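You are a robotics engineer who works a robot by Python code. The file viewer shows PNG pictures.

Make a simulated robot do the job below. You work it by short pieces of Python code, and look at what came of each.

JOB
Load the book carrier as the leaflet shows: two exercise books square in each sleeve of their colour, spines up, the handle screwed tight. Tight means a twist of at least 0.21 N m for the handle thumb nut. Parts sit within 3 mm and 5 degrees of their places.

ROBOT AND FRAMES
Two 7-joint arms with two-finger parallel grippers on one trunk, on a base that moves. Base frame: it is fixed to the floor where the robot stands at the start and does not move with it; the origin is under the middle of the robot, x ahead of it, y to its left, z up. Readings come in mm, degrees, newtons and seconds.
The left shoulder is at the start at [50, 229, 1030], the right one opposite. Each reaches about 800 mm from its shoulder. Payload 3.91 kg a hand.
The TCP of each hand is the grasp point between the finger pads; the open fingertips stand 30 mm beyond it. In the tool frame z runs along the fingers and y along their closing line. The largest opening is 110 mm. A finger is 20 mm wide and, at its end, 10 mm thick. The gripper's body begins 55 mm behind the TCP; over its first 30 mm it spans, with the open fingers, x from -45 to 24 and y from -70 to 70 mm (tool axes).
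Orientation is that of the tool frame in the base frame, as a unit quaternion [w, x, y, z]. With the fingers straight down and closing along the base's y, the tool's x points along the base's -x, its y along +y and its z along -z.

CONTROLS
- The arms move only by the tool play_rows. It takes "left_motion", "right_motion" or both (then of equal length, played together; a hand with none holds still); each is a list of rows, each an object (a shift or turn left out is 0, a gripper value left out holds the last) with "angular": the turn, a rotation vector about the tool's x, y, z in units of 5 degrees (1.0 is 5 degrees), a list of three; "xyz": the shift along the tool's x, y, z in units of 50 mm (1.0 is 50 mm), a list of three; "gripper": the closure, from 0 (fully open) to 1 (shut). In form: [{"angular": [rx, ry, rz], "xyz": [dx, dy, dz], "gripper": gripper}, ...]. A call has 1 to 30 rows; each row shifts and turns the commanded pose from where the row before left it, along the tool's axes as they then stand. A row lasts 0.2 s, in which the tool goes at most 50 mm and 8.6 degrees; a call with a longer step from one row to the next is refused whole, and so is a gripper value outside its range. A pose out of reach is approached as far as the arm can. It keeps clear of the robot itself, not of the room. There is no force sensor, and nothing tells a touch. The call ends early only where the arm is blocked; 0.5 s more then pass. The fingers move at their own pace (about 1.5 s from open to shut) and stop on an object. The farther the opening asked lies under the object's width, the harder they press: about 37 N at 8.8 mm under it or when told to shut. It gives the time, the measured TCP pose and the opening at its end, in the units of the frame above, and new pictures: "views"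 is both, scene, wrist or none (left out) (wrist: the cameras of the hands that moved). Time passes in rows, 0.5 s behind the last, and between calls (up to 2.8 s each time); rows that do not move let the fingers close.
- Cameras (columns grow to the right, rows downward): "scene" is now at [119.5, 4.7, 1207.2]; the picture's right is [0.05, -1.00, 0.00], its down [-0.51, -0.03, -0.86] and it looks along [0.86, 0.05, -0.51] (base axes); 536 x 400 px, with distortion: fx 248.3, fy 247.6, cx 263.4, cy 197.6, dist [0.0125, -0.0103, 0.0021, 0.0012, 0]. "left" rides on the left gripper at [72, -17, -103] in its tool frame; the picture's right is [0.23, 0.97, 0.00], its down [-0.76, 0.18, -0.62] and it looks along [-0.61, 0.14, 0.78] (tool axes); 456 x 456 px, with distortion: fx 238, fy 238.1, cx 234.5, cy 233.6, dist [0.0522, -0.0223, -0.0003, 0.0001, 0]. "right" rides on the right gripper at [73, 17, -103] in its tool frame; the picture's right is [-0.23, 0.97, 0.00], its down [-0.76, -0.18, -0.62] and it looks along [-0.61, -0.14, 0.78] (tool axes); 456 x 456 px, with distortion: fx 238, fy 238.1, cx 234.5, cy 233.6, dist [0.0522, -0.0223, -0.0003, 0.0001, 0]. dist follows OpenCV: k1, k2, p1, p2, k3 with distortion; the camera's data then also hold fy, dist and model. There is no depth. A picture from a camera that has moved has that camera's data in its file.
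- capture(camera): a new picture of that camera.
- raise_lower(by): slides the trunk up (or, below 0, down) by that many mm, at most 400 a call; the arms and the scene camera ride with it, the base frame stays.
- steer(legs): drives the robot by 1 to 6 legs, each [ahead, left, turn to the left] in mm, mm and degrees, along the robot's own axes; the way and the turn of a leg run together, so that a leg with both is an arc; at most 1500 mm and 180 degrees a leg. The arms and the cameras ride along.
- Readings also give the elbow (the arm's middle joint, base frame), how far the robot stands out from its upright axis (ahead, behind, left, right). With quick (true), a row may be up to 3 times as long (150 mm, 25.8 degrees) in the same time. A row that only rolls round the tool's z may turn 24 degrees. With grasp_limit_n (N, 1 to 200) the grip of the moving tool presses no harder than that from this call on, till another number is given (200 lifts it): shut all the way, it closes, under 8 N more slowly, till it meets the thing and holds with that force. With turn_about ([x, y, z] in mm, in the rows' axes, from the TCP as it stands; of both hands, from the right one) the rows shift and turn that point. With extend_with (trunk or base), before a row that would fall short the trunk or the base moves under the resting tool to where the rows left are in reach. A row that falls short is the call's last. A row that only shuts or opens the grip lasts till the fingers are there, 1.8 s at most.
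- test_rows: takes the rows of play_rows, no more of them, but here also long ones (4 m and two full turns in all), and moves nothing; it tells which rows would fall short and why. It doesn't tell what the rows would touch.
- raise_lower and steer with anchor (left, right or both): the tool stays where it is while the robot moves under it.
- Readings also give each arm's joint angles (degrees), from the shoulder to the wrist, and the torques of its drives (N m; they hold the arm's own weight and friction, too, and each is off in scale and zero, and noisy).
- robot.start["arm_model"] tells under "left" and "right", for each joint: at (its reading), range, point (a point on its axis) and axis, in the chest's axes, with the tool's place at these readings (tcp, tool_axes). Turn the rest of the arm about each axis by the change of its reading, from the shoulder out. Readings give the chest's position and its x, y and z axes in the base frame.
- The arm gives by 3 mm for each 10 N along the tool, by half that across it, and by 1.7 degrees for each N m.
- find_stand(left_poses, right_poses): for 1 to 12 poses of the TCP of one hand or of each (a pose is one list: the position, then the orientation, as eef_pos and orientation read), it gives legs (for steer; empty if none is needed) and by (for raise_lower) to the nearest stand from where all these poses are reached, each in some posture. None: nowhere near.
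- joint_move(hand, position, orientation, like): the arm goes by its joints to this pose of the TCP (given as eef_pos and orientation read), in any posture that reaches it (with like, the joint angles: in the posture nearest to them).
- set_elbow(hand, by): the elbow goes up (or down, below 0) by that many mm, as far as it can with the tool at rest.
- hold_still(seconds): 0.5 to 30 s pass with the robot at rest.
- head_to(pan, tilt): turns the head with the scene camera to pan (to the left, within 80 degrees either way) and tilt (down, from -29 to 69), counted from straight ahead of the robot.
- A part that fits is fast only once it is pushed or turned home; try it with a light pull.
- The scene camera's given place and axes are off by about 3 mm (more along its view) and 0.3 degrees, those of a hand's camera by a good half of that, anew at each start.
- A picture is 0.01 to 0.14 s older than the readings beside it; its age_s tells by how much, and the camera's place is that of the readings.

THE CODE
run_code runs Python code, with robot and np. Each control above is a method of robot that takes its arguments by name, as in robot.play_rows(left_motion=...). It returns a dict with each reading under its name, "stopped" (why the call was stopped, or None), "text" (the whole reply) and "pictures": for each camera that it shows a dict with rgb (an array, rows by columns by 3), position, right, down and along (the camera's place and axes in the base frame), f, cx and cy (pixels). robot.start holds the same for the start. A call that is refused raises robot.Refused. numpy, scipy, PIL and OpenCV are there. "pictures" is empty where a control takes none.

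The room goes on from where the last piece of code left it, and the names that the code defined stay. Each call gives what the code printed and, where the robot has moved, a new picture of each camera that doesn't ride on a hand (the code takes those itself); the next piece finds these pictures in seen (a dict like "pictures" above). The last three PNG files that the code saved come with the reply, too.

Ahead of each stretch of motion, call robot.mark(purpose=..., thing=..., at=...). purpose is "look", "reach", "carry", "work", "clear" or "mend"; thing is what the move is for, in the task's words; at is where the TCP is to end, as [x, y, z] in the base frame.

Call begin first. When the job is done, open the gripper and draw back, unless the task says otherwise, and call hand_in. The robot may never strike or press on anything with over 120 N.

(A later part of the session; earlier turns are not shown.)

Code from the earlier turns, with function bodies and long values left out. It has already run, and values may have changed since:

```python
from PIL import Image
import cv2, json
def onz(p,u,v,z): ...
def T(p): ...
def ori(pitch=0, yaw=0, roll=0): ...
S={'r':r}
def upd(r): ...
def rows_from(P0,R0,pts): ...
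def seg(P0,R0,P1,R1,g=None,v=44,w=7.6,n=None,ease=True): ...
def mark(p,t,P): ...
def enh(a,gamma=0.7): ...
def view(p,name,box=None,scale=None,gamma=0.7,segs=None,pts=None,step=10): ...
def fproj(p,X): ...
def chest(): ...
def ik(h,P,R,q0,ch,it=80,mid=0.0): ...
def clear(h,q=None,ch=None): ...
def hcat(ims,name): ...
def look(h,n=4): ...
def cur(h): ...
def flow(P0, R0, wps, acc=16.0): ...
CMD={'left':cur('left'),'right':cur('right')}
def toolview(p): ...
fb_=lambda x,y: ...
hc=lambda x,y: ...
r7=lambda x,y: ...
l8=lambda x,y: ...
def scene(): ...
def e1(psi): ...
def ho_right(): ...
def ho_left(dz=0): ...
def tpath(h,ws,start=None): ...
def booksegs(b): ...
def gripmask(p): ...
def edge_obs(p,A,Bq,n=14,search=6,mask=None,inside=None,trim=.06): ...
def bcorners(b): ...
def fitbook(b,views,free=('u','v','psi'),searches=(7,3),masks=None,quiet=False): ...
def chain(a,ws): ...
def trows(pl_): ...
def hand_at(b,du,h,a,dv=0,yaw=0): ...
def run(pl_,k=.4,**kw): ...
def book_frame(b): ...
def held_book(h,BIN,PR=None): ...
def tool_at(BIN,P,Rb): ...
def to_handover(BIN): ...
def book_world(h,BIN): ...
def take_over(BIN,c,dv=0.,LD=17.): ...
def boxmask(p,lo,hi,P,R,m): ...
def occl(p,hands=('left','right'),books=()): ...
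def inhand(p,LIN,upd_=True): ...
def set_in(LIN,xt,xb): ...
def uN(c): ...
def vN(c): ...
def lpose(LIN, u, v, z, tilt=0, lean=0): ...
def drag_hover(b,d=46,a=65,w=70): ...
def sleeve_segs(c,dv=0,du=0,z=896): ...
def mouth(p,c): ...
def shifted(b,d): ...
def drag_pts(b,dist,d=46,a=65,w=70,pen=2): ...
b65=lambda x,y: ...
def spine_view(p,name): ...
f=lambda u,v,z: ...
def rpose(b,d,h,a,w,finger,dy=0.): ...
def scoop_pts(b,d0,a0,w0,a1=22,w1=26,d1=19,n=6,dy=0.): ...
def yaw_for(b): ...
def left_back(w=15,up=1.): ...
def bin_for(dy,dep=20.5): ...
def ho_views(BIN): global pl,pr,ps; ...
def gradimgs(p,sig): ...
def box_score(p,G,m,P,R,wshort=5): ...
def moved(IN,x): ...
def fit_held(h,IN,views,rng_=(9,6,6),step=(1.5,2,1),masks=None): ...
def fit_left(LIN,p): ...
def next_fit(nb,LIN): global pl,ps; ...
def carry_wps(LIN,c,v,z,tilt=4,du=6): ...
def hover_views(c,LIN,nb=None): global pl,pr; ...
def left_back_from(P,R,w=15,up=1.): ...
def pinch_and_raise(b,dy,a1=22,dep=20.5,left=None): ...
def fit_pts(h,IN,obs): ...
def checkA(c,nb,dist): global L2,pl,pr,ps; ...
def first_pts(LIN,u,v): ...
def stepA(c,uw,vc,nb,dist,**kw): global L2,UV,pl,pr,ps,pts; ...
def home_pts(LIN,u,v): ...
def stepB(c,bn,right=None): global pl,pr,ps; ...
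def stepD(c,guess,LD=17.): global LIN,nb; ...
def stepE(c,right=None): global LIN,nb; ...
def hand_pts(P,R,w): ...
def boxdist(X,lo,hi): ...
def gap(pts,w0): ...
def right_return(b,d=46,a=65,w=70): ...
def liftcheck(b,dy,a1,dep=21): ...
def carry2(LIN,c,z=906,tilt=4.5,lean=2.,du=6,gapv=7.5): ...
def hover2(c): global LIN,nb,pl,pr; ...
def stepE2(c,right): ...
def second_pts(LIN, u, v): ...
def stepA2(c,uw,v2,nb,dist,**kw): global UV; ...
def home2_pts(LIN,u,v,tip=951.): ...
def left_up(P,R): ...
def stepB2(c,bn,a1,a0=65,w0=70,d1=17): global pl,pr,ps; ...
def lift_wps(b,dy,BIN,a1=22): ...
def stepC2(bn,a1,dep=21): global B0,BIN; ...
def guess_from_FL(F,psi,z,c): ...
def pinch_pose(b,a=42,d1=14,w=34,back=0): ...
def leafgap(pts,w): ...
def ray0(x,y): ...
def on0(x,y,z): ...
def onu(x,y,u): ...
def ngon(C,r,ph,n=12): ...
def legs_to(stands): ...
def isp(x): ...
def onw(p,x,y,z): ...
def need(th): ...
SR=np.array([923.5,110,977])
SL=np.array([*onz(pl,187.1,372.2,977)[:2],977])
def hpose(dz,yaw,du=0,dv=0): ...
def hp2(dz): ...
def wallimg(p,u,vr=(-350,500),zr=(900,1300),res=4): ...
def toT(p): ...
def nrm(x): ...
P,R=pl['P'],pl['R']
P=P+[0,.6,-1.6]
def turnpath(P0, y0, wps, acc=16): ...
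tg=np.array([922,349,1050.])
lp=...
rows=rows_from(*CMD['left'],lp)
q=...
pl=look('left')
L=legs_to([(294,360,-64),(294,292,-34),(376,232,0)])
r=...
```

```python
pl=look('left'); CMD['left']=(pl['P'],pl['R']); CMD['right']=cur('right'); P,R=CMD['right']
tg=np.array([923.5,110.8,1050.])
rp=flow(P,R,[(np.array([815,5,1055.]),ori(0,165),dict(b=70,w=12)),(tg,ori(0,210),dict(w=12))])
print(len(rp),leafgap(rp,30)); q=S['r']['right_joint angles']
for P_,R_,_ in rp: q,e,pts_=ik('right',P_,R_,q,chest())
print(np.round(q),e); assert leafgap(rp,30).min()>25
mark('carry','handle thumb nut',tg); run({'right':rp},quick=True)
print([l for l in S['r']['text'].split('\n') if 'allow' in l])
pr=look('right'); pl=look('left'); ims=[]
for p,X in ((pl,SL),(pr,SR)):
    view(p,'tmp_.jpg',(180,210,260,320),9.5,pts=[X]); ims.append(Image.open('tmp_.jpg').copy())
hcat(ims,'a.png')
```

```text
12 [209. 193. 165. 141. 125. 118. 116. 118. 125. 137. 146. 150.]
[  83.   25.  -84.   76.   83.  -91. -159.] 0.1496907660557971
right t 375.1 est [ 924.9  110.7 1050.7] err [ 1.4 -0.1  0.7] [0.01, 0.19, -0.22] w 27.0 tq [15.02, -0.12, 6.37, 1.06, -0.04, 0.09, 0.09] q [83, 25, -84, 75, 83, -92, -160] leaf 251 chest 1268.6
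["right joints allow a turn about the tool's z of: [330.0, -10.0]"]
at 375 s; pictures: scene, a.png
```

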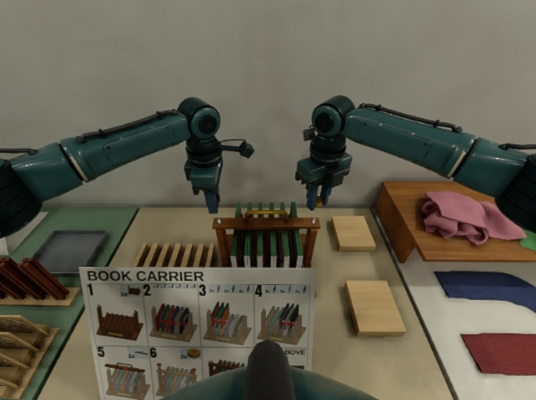

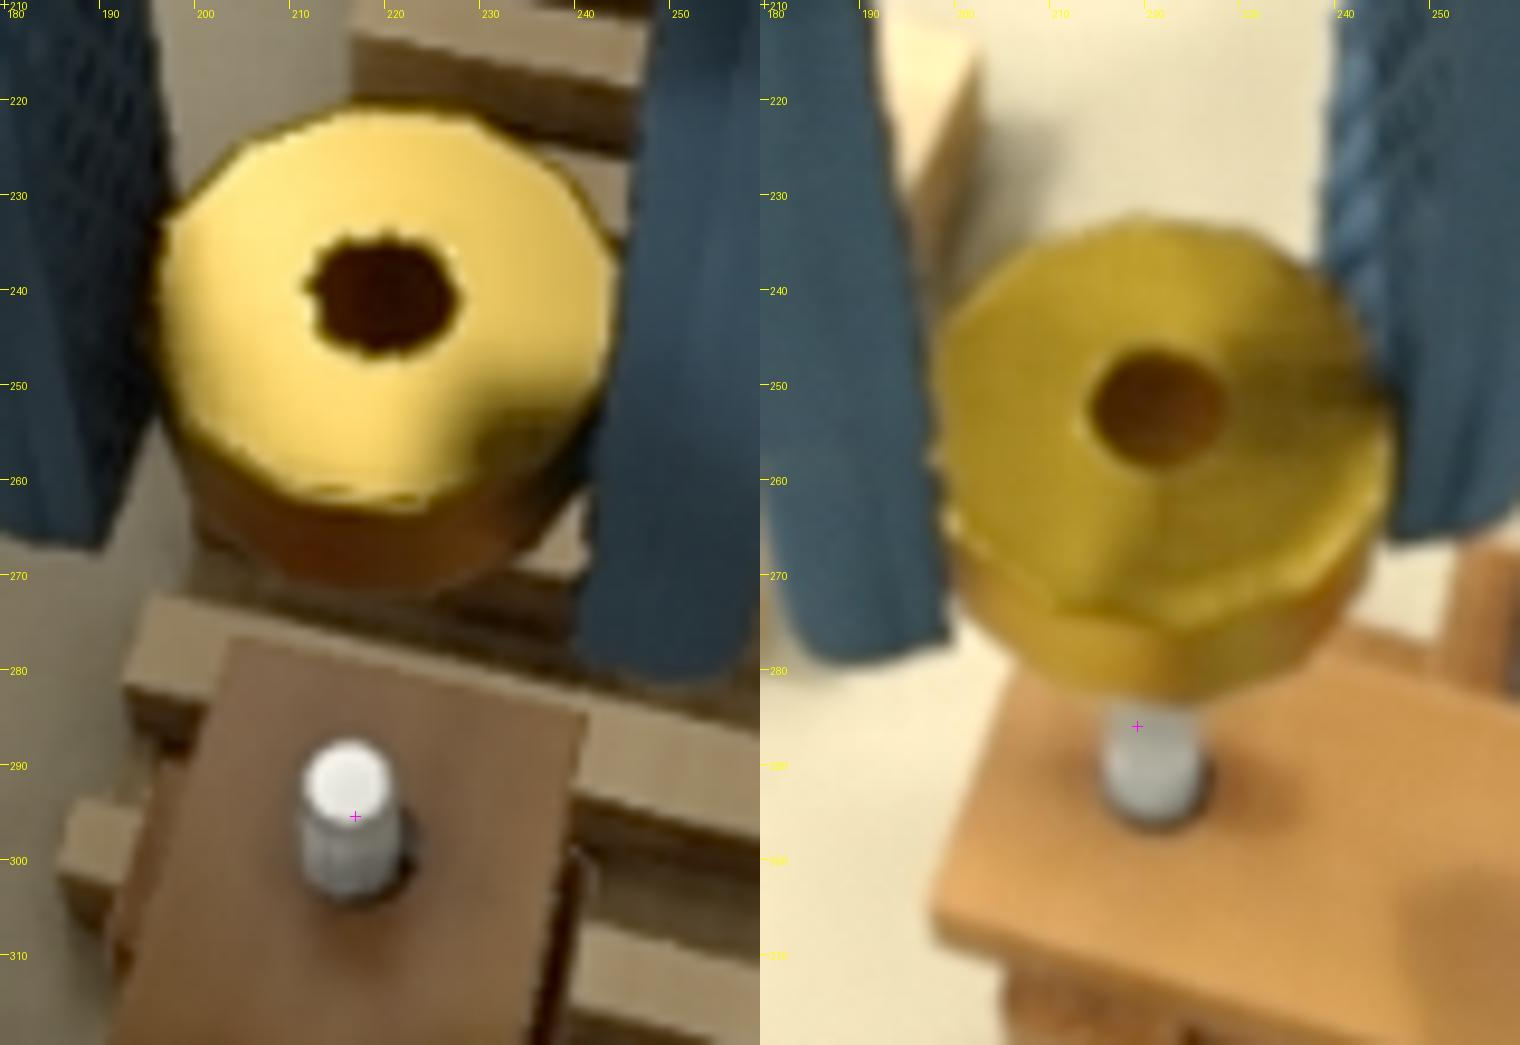

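```python
cl,cr=toolview(pl),toolview(pr)
print('left tips',onz(cl,190.2,267.3,30),onz(cl,240,278.3,30),'right tips',onz(cr,199.7,277.3,30),onz(cr,246,267.3,30))
NL=onz(cl,219.8,240.7,21.5); NR=onz(cr,221.3,252.6,21.8); print('nuts',NL,NR)
def circ(C,r,n=24): return ngon(C,r,0,n)
sL=onz(pl,216.2,291.8,977.5); bL=onz(pl,216.3,299.3,962.2); bR=onz(pr,221,291.3,962.2); print('stud L tip',sL,'base',bL,'stud R base',bR)
print('in tool: L',pl['R'].T@(sL-pl['P']),'R',pr['R'].T@(np.array([*bR[:2],977.5])-pr['P']))
ims=[]
for c_,p,N,s,ph in ((cl,pl,NL,sL,8),(cr,pr,NR,bR,15)):
    s=p['R'].T@(np.array([*s[:2],977.5])-p['P'])
    sg=ngon(N,15,ph)+ngon(N+[0,0,12],15,ph)+circ(N,4.3)+circ(s,3.2)+circ(s+[0,0,15.3],4)
    view(c_,'tmp_.jpg',(180,210,260,320),9.5,segs=sg); ims.append(Image.open('tmp_.jpg').copy())
hcat(ims,'a.png')
```

```text
left tips [ 9.2 15.  30. ] [  9.4 -15.   30. ] right tips [ 9.1 14.4 30. ] [  9.  -14.6  30. ]
nuts [-7.7  0.9 21.5] [ 0.2 -0.9 21.8]
stud L tip [921.5 350.6 977.5] base [921.4 350.7 962.2] stud R base [921.3 110.8 962.2]
in tool: L [ 3.   1.3 74.1] R [-2.9 -1.7 73.2]
at 375 s; pictures: a.png
```

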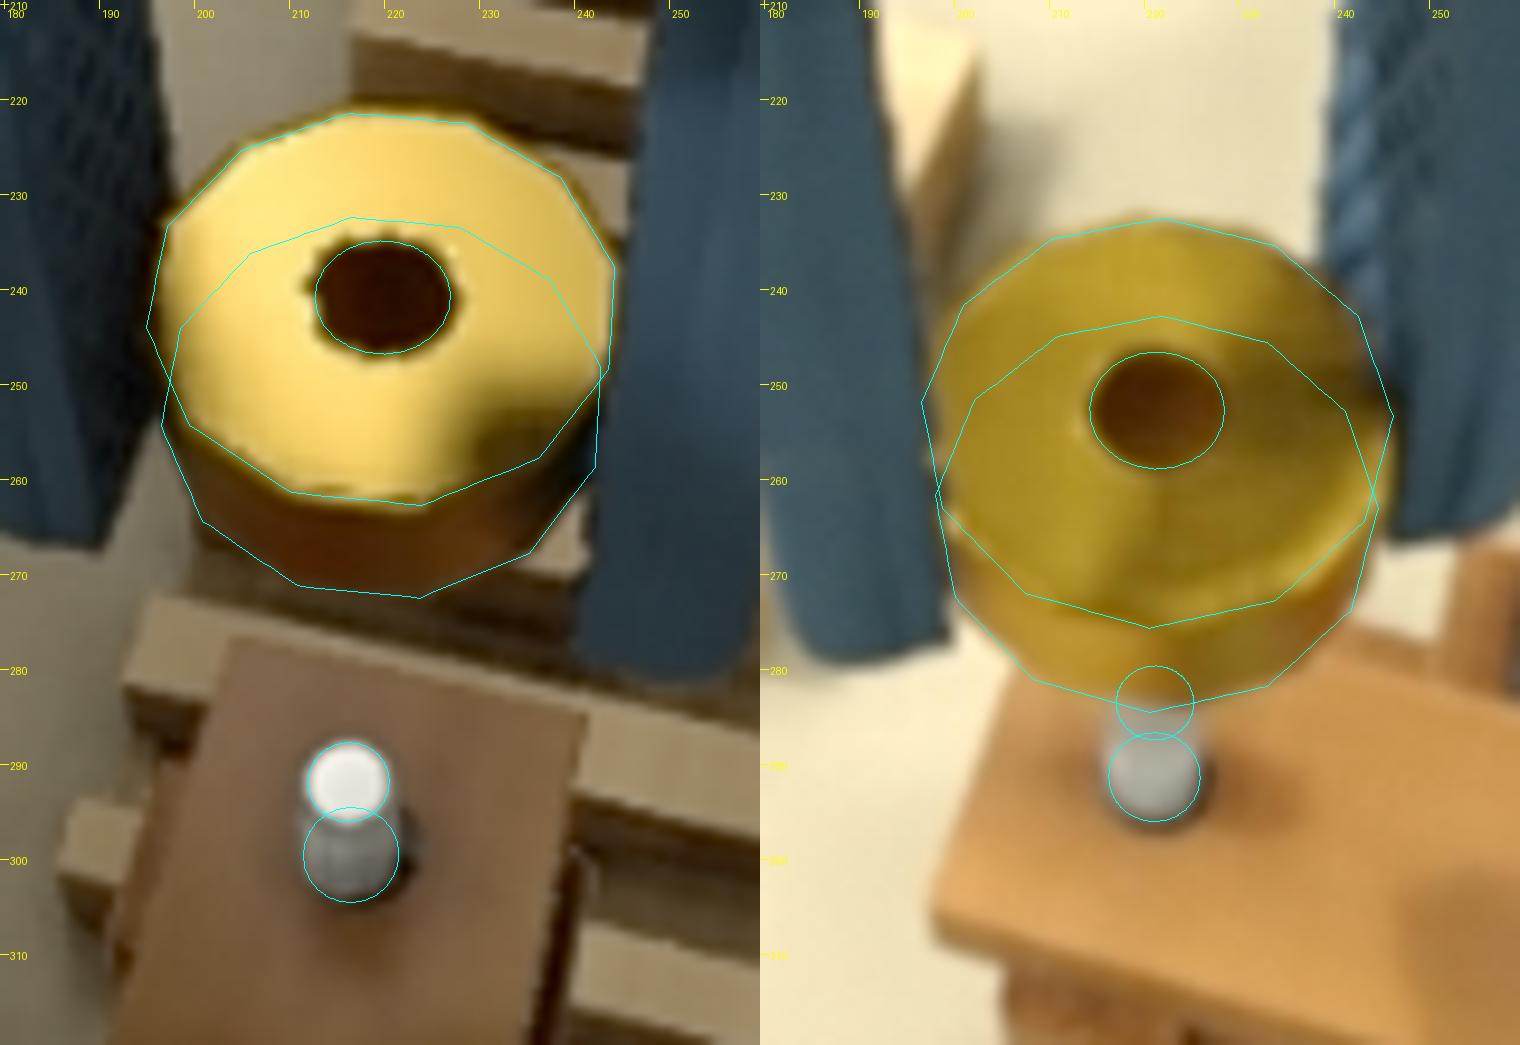

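```python
NIN={'left':np.array([-3.5,0,33.5]),'right':np.array([4.1,0,33.8])}      # middle of the nut's underside in the tool frame
ST={'left':pl['P']+pl['R']@[4.3,1.2,0],'right':pr['P']+pr['R']@[-1.65,-1.7,0]}
for h in ST: ST[h][2]=977.5
YW={'left':90.,'right':210.}; print(ST)
def npose(h,dz,yaw,du=0,dv=0): R=ori(0,yaw); return ST[h]+[du,dv,dz]-R@NIN[h],R
pl1,pr1=pl,pr; CMD['left']=(pl['P'],pl['R']); CMD['right']=(pr['P'],pr['R'])
mark('carry','handle thumb nut',npose('left',0,90)[0])
run({h:flow(*CMD[h],[(*npose(h,22,YW[h]),dict(b=6,v=20)),(*npose(h,4.5,YW[h]),dict(v=14))],acc=10) for h in ('left','right')},k=0)
pl=look('left'); pr=look('right')
def plan(p,z,h,res=5,half=(45,75)):
    U,Vv=np.meshgrid(ST[h][0]+np.arange(half[0],-half[0],-1/res),ST[h][1]+np.arange(half[1],-half[1],-1/res),indexing='ij'); X=np.stack([U.ravel(),Vv.ravel(),np.full(U.size,z)],1)
    q=fproj(p,X).astype(np.float32).reshape(*U.shape,2); return cv2.remap(np.asarray(p['rgb'],np.float32),q[...,0],q[...,1],cv2.INTER_CUBIC)
Image.fromarray(enh(np.clip(np.vstack([np.hstack([plan(a_,962.2,h),plan(b_,962.2,h)]) for a_,b_,h in ((pl1,pl,'left'),(pr1,pr,'right'))]),0,255),.7)).save('a.png')
for h,p in (('left',pl),('right',pr)): print(h,'nut - stud',p['P']+p['R']@NIN[h]-ST[h])
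```

```text
{'left': array([921.6, 349. , 977.5]), 'right': array([922.6, 111.4, 977.5])}
left t 376.4 est [ 921.5  345.2 1013.4] err [-0.1 -0.3 -2.1] [0.15, -0.04, -0.07] w 28.6 tq [13.46, -0.73, 6.54, 0.53, -0.12, 0.16, -0.1] q [78, 23, -84, 74, 79, -89, 141] leaf 170 chest 1272.7
right t 376.4 est [ 918.1  110.1 1014.3] err [-0.9  0.8 -1.5] [0.07, -0.33, 0.28] w 27.0 tq [15.9, 0.85, 6.49, 0.78, 0.07, -0.06, 0.06] q [80, 26, -86, 77, 81, -87, -159] leaf 228 chest 1272.7
left nut - stud [-0.1 -0.2  2.4]
right nut - stud [-0.7  0.8  3. ]
at 376 s; pictures: scene, a.png
```

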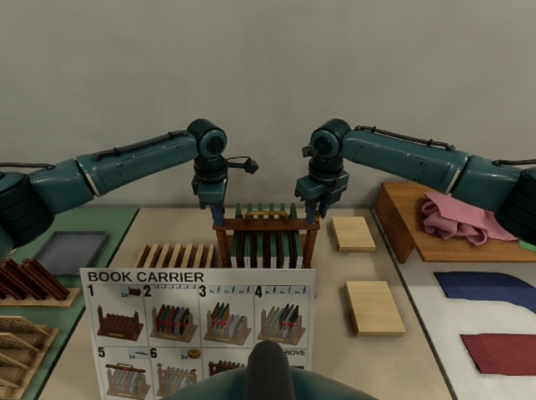

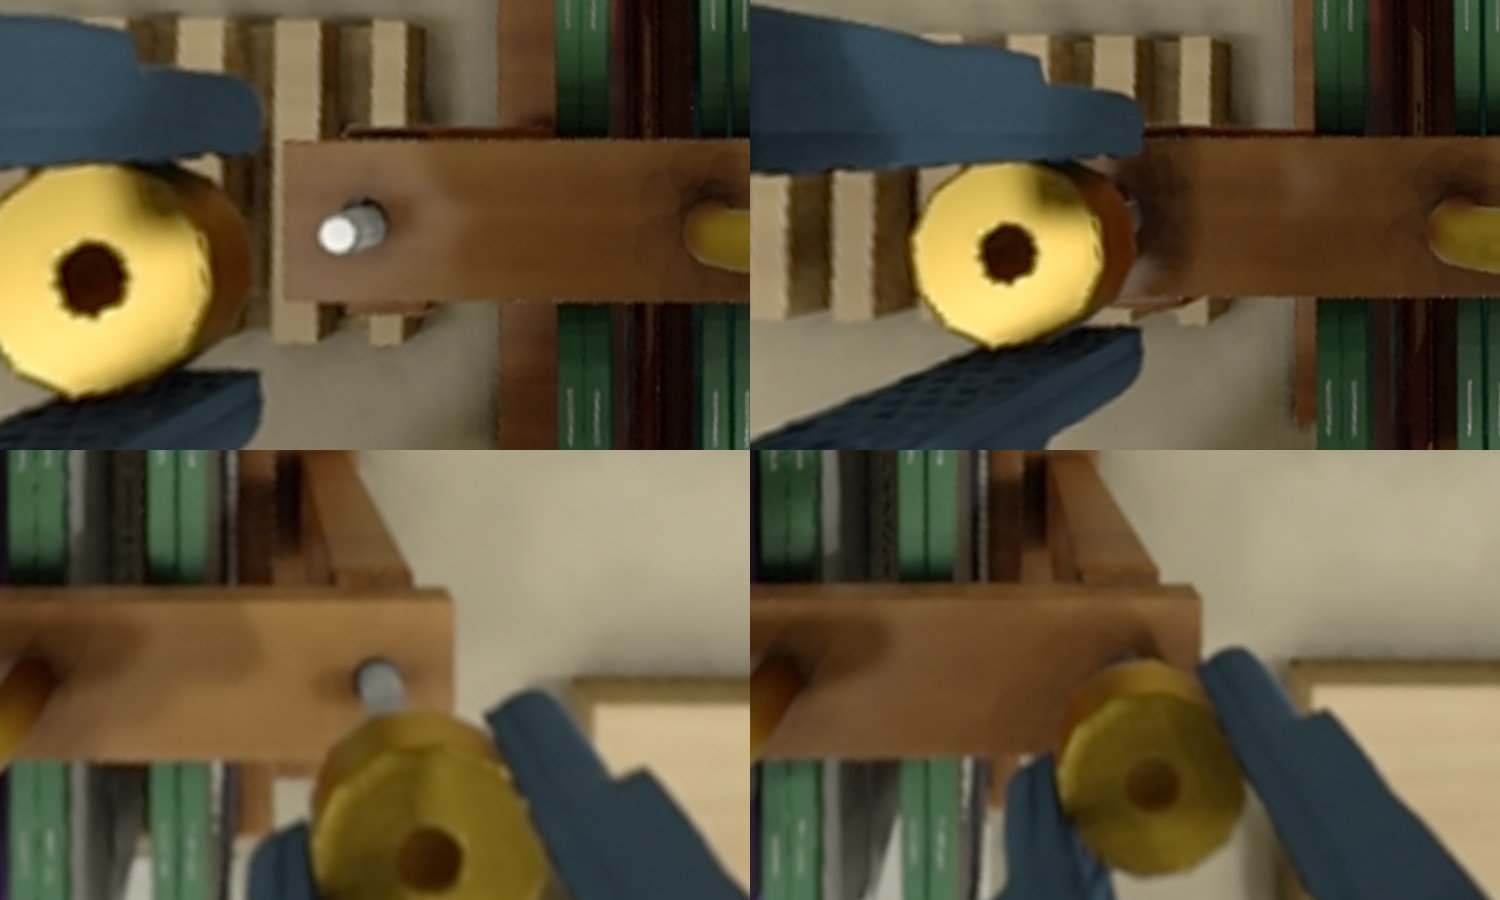

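```python
import inspect
pl=look('left'); pr=look('right')
for h,p in (('left',pl),('right',pr)):
    print(h,np.round(p['P'],1), 'nut-stud',np.round(p['P']+p['R']@NIN[h]-ST[h],1), 'cmd-est',np.round(CMD[h][0]-p['P'],1))
from PIL import Image
im=np.hstack([np.asarray(pl['rgb']),np.asarray(pr['rgb'])]).clip(0,255).astype(np.uint8)
Image.fromarray(im).resize((1824,912),Image.BICUBIC).save('now.png')
```

```text
left [ 921.5  345.2 1013.4] nut-stud [-0.1 -0.2  2.4] cmd-est [0.1 0.3 2.1]
right [ 918.1  110.1 1014.3] nut-stud [-0.7  0.8  3. ] cmd-est [ 0.9 -0.8  1.5]
at 376 s; pictures: now.png
```

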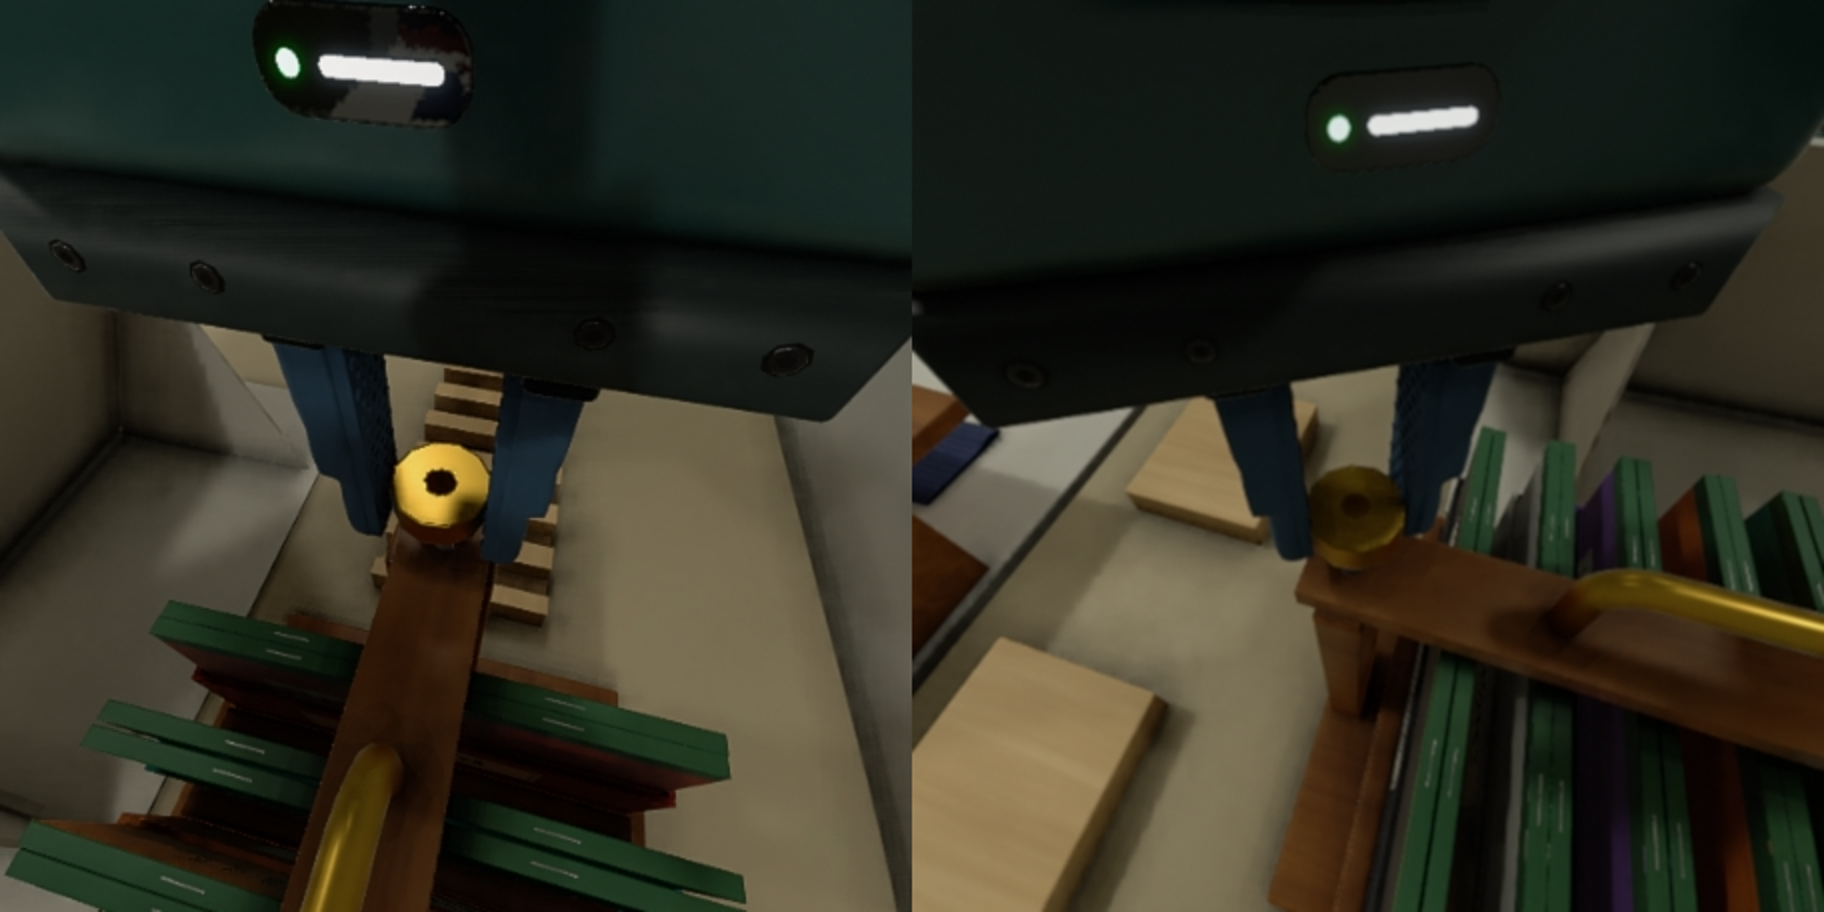

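```python
OFF={'left':(0.3,0.5),'right':(0.4,0.3)}
for h,p in (('left',pl),('right',pr)): CMD[h]=(p['P'].copy(),p['R'].copy())
tg={h:npose(h,-3.0,YW[h],*OFF[h]) for h in YW}
mark('work','thumb nuts onto the handle studs',tg['left'][0])
r=run({h:seg(*CMD[h],*tg[h],n=3,ease=False) for h in YW},k=0)
def nutstat():
    o={}
    for h in ('left','right'):
        p=look(h); o[h]=p
        yw=np.degrees(np.arctan2(-p['R'][1,0],-p['R'][0,0]))
        print(h,'P',np.round(p['P'],1),'yaw %.1f'%yw,'nut-stud',np.round(p['P']+p['R']@NIN[h]-ST[h],1),'tilt',np.round(np.degrees(p['R'][:2,2]),2),'q7',S['r'][h+'_joint angles'][6],'tq7',S['r'][h+'_joint torques'][6],'w',S['r'][h+'_grip_width'])
    return o['left'],o['right']
def both(pl,pr,name='now.png',box=(130,170,330,340),sc=4.5):
    ims=[Image.fromarray(enh(p['rgb'][box[1]:box[3],box[0]:box[2]],0.6)).resize((int((box[2]-box[0])*sc),int((box[3]-box[1])*sc)),Image.BICUBIC) for p in (pl,pr)]
    hcat(ims,name)
pl0,pr0=pl,pr
pl,pr=nutstat(); both(pl0,pr0,'before.png'); both(pl,pr)
```

```text
left t 377.5 est [ 921.4  346.7 1009.5] err [-0.5  0.7  1.5] [-0.36, -0.09, -0.09] w 28.6 tq [13.2, -0.25, 5.77, -0.48, -0.27, -0.19, -0.13] q [78, 23, -84, 74, 79, -88, 140] leaf 167 chest 1272.8
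right t 377.5 est [ 919.3  109.3 1009.9] err [-0.2 -0.3  1.6] [-0.01, 0.18, -0.22] w 27.0 tq [15.92, 0.04, 6.29, 0.94, 0.08, -0.12, 0.06] q [79, 25, -86, 76, 81, -87, -159] leaf 226 chest 1272.8
left P [ 921.4  346.7 1009.5] yaw 89.9 nut-stud [-0.2  1.  -1.5] tilt [ 0.1 -0.4] q7 140.1 tq7 -0.13 w 28.6
right P [ 919.3  109.3 1009.9] yaw -150.2 nut-stud [ 0.1 -0.  -1.4] tilt [-0.2 -0. ] q7 -159.2 tq7 0.06 w 27.0
at 377 s; pictures: scene, before.png, now.png
```

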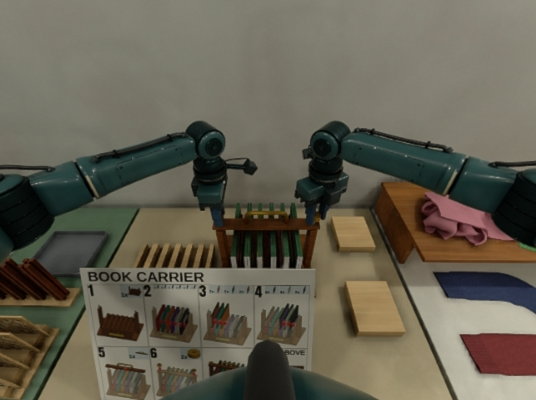

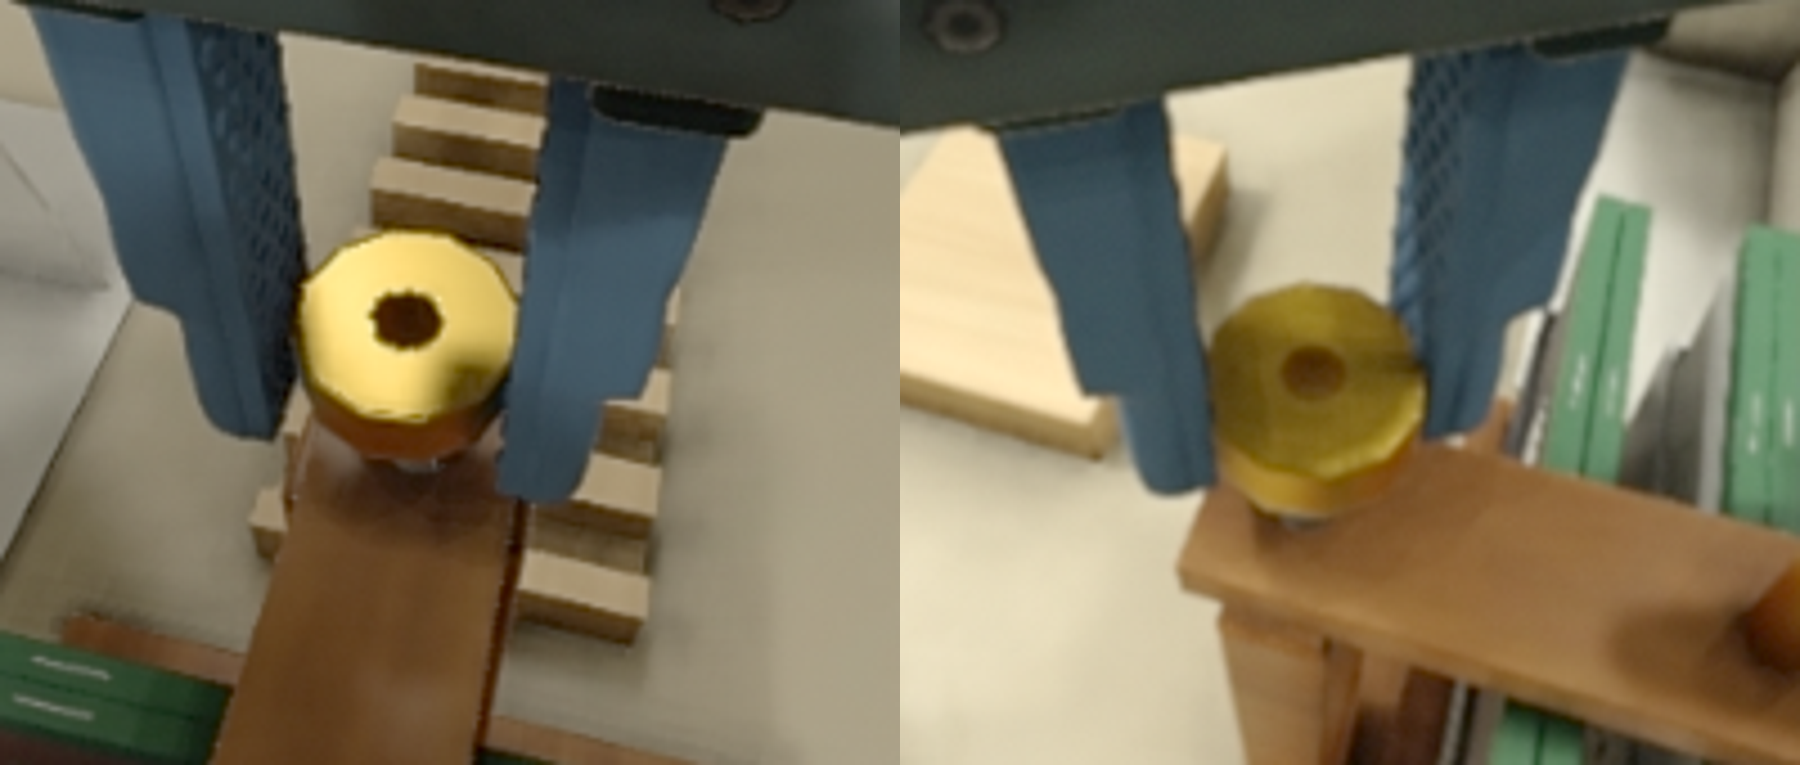

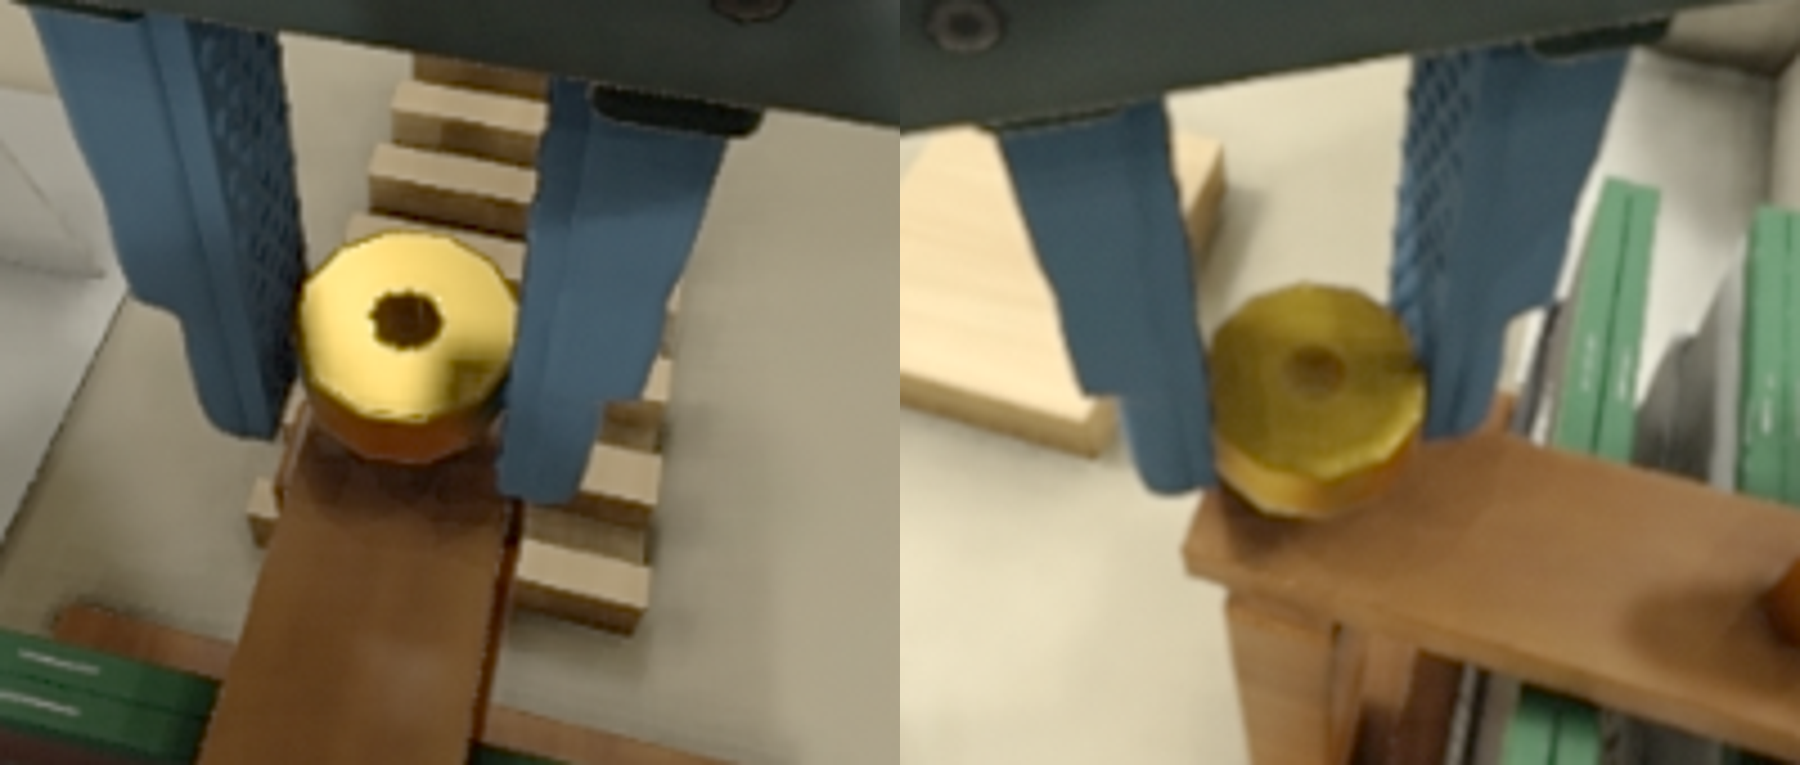

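```python
DZ={'left':-3.0,'right':-3.0}
def screw(hs,dy,dz,n=None,g=None,**kw):
    # clockwise by dy degrees about the nut axis, feeding by dz
    pl_={}
    n=n or int(np.ceil(max(abs(dy[h]) if isinstance(dy,dict) else abs(dy) for h in hs)/22.)+1)
    wt=np.ones(n)
    if n>2: wt[0]=wt[-1]=.5
    s=np.cumsum(wt)/wt.sum()
    for h in hs:
        a=dy[h] if isinstance(dy,dict) else dy; f=dz[h] if isinstance(dz,dict) else dz
        pl_[h]=[(*npose(h,DZ[h]-f*t,YW[h]-a*t,*OFF[h]),g) for t in s]
    r=run(pl_,k=0,quick=True,**kw)
    for h in hs:
        YW[h]-=dy[h] if isinstance(dy,dict) else dy; DZ[h]-=dz[h] if isinstance(dz,dict) else dz
    return r
mark('work','thumb nuts screwed onto the studs',npose('left',-6,30)[0])
r=screw(['left','right'],60,3.0,n=5)
pl,pr=nutstat(); both(pl,pr)
```

```text
left t 378.9 est [ 918.8  347.4 1006.3] err [-0.1 -0.3  1.3] [-0.49, -0.01, -0.23] w 28.6 tq [14.01, 0.68, 6.85, -0.35, -0.26, -0.42, -0.16] q [79, 24, -87, 75, 81, -86, 81] leaf 171 chest 1273.4
right t 378.9 est [ 919.8  113.7 1005.4] err [ 0.3 -0.1  0.1] [0.01, 0.22, -0.23] w 27.0 tq [15.31, 1.25, 6.12, 1.27, -0.1, -0.11, 0.06] q [78, 25, -85, 75, 79, -87, -99] leaf 222 chest 1273.4
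left P [ 918.8  347.4 1006.3] yaw 29.8 nut-stud [ 0.2 -0.1 -4.7] tilt [ 0.  -0.5] q7 80.7 tq7 -0.16 w 28.6
right P [ 919.8  113.7 1005.4] yaw 149.8 nut-stud [ 0.6  0.2 -6. ] tilt [-0.2  0. ] q7 -99.3 tq7 0.06 w 27.0
at 379 s; pictures: scene, now.png
```

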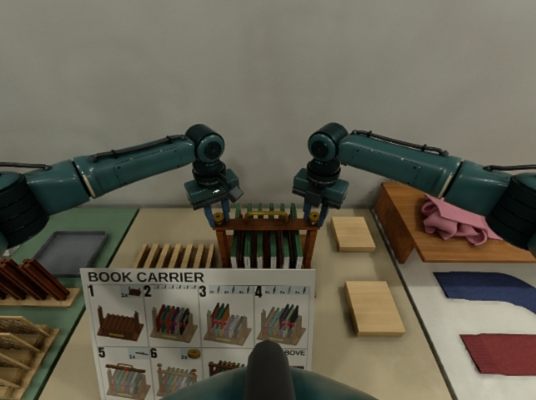

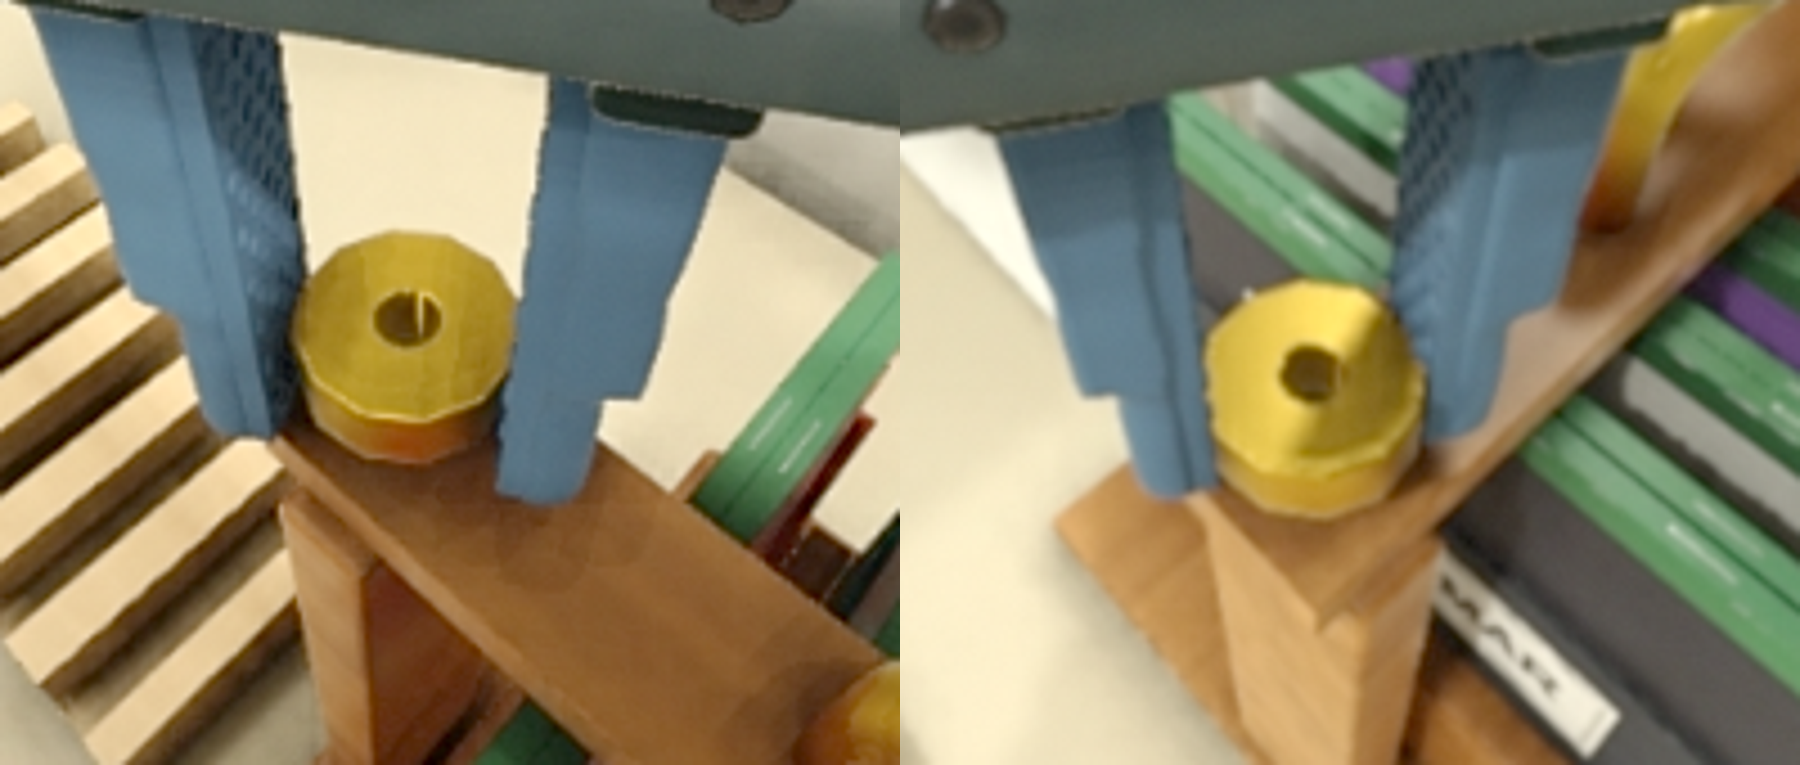

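```python
r=screw(['left','right'],60,{'left':4.0,'right':3.5},n=5)
pl,pr=nutstat(); both(pl,pr)
```

```text
left t 380.2 est [ 918.2  351.5 1002.4] err [-0.7  0.2  1.4] [-0.12, -0.15, -0.22] w 28.5 tq [13.74, 1.0, 6.34, -0.84, -0.33, -0.53, -0.2] q [80, 24, -90, 75, 82, -84, 21] leaf 174 chest 1270.5
right t 380.2 est [ 922.8  114.9 1000.6] err [-0.2 -0.9 -1.2] [-0.02, 0.18, -0.11] w 27.0 tq [16.39, 0.73, 6.0, 1.01, -0.09, -0.37, 0.03] q [75, 24, -80, 74, 76, -90, -40] leaf 214 chest 1270.5
left P [ 918.2  351.5 1002.4] yaw -30.2 nut-stud [-0.3  0.6 -8.6] tilt [ 0.1 -0.1] q7 20.9 tq7 -0.2 w 28.5
right P [ 922.8  114.9 1000.6] yaw 89.9 nut-stud [  0.   -0.6 -10.7] tilt [-0.2 -0. ] q7 -40.4 tq7 0.03 w 27.0
at 380 s; pictures: scene, now.png
```

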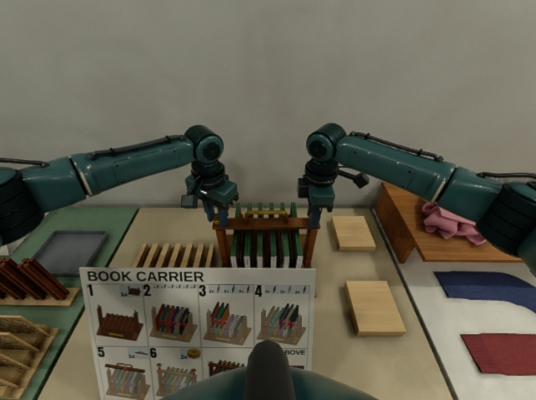

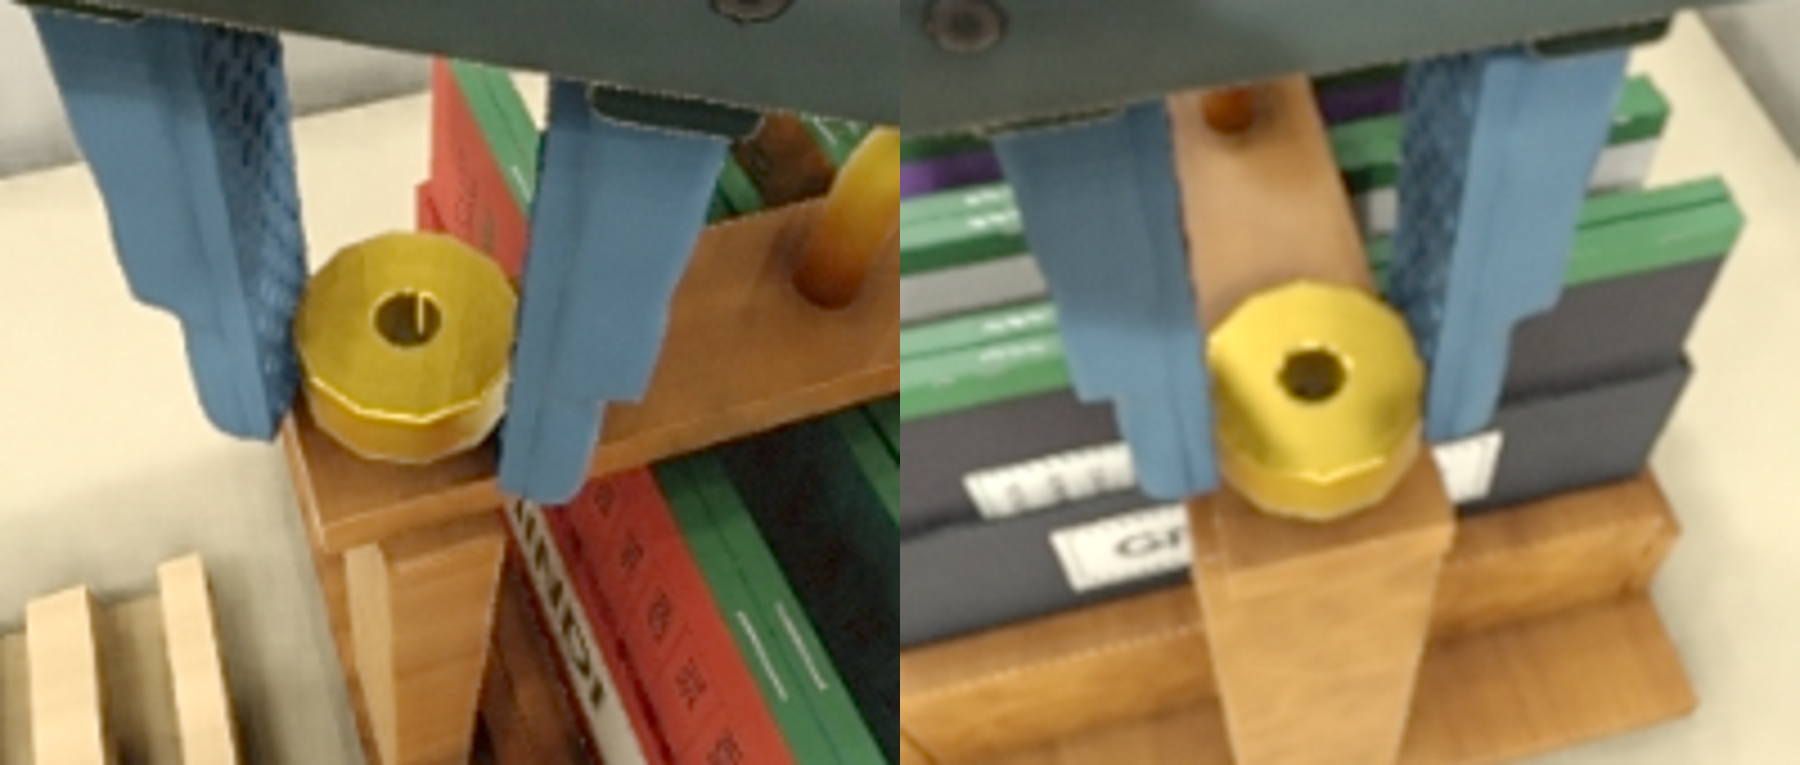

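```python
r=screw(['left','right'],60,{'left':4.5,'right':4.0},n=5)
pl,pr=nutstat(); both(pl,pr)
```

```text
left t 381.6 est [ 922.   352.5 1000.5] err [ 0.1 -0.4  4. ] [-0.4, -0.05, 0.0] w 28.5 tq [10.39, -0.03, 4.12, -1.01, -0.42, -0.3, -0.23] q [81, 24, -91, 74, 84, -83, -40] leaf 177 chest 1271.0
right t 381.6 est [ 925.6  112.9 1001. ] err [-0.9 -0.8  3.2] [0.15, -0.03, -0.12] w 27.0 tq [12.24, 0.1, 4.51, 1.24, 0.19, -0.19, 0.1] q [73, 23, -76, 73, 73, -92, 18] leaf 213 chest 1271.0
left P [ 922.   352.5 1000.5] yaw -90.0 nut-stud [  0.4  -0.2 -10.5] tilt [ 0.1 -0.4] q7 -39.9 tq7 -0.23 w 28.5
right P [ 925.6  112.9 1001. ] yaw 29.9 nut-stud [ -0.5  -0.4 -10.3] tilt [0.  0.1] q7 18.1 tq7 0.1 w 27.0
at 382 s; pictures: scene, now.png
```

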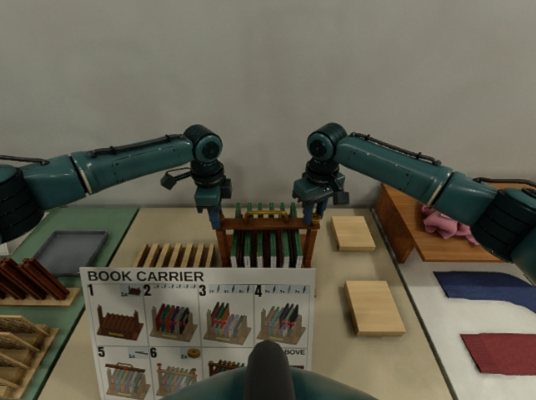

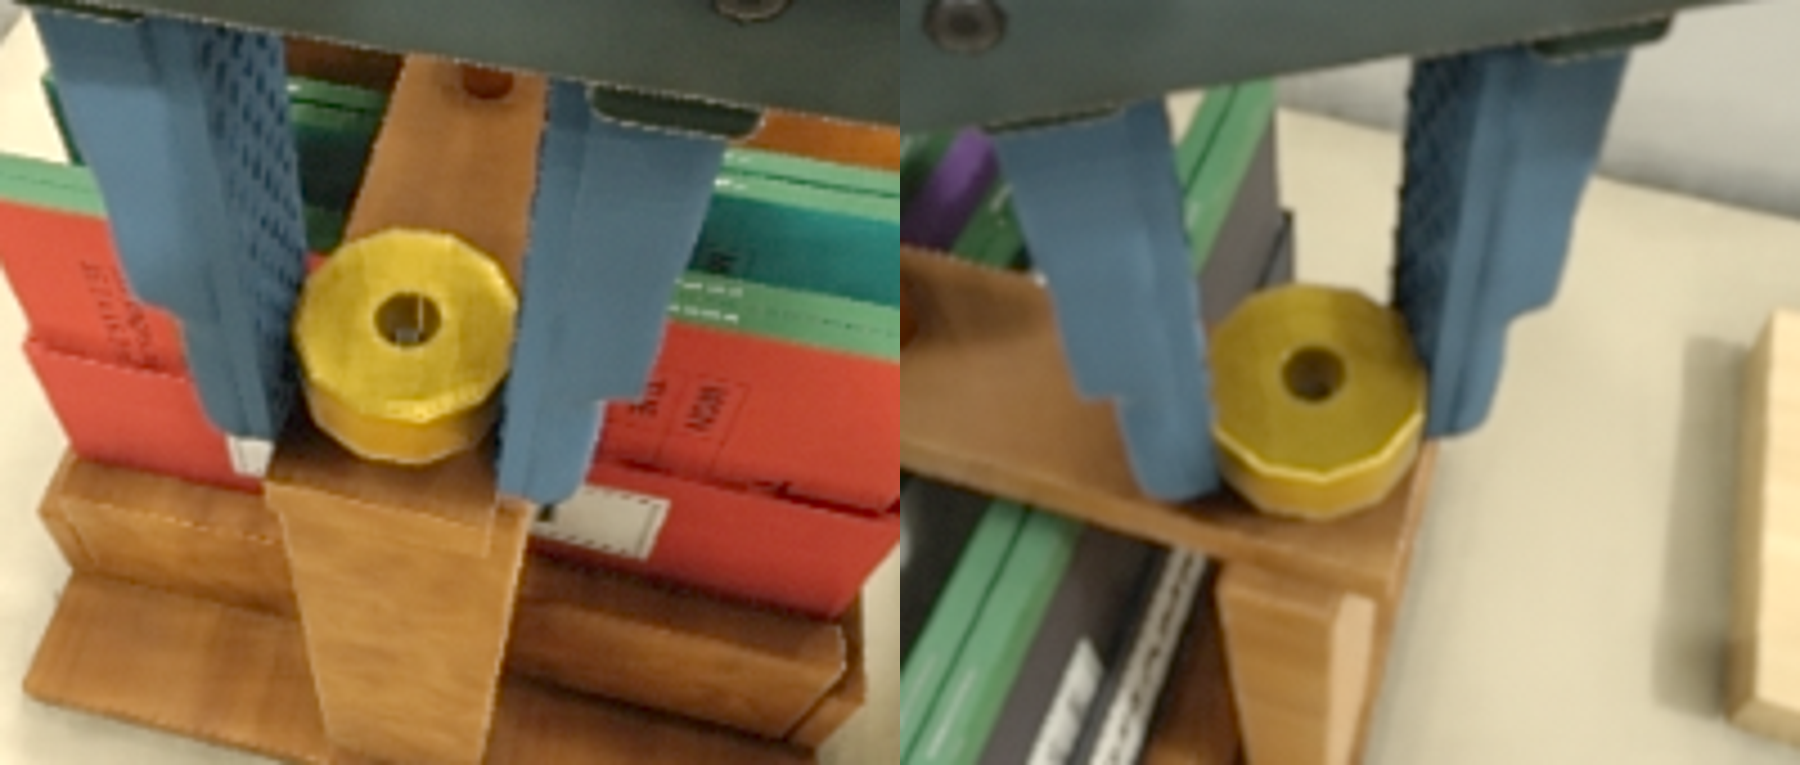

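```python
r=screw(['left','right'],{'left':122,'right':145},{'left':0.0,'right':0.5},n=8)
pl,pr=nutstat(); both(pl,pr); print(r['text'][-900:])
```

```text
left t 383.6 est [ 925.6  347.2 1001. ] err [ 0.7 -0.4  4.5] [-0.24, 0.1, 0.02] w 28.6 tq [10.74, -0.3, 4.06, -1.03, -0.26, -0.44, -0.22] q [83, 22, -93, 72, 86, -82, -162] leaf 182 chest 1271.9
right t 383.6 est [ 919.6  107.  1000.9] err [-1.7 -1.   3.6] [0.04, -0.12, -0.38] w 27.0 tq [12.31, 0.03, 4.42, 2.83, 0.73, -0.36, -0.01] q [65, 22, -63, 75, 63, -99, 161] leaf 200 chest 1271.9
left P [ 925.6  347.2 1001. ] yaw 148.0 nut-stud [  0.9  -0.1 -10. ] tilt [-0.1 -0.2] q7 -162.0 tq7 -0.22 w 28.6
right P [ 919.6  107.  1000.9] yaw -115.4 nut-stud [ -1.2  -0.7 -10.4] tilt [0.1 0. ] q7 161.2 tq7 -0.01 w 27.0
, -0.39, -0.001]
left_grip_width: 28.6
left_joint angles: [82.7, 22.4, -93.4, 72.2, 85.6, -82.0, -162.0]
left_joint torques: [10.74, -0.3, 4.06, -1.03, -0.26, -0.44, -0.22]
left_elbow: [834.0, 372.1, 1233.1]
right_eef_pos: [918.6, -118.9, 1001.1]
right_orientation: [0.0, 0.904, 0.428, 0.001]
right_grip_width: 27.0
right_joint angles: [64.7, 21.9, -63.4, 75.2, 62.8, -98.7, 161.2]
right_joint torques: [12.31, 0.03, 4.42, 2.83, 0.73, -0.36, -0.01]
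right_elbow: [658.8, -261.2, 1154.0]
left joints allow a turn about the tool's z of: [10.0, -330.0]
right joints allow a turn about the tool's z of: [10.0, -330.0]
trunk travel left (down, up): [-491.0, 12.0]
robot x, y, heading: [423.2, 135.3, -13.8]
stands out: [643.0, 295.0, 393.0, 402.0]
chest position: [422.9, 133.5, 1271.9]
chest axes: [[0.9713, -0.2378, 0.0004], [0.2378, 0.9713, 0.0003], [-0.0005, -0.0002, 1.0]]
head pan, tilt: [-0.1, 41.9]
at 384 s; pictures: scene, now.png
```

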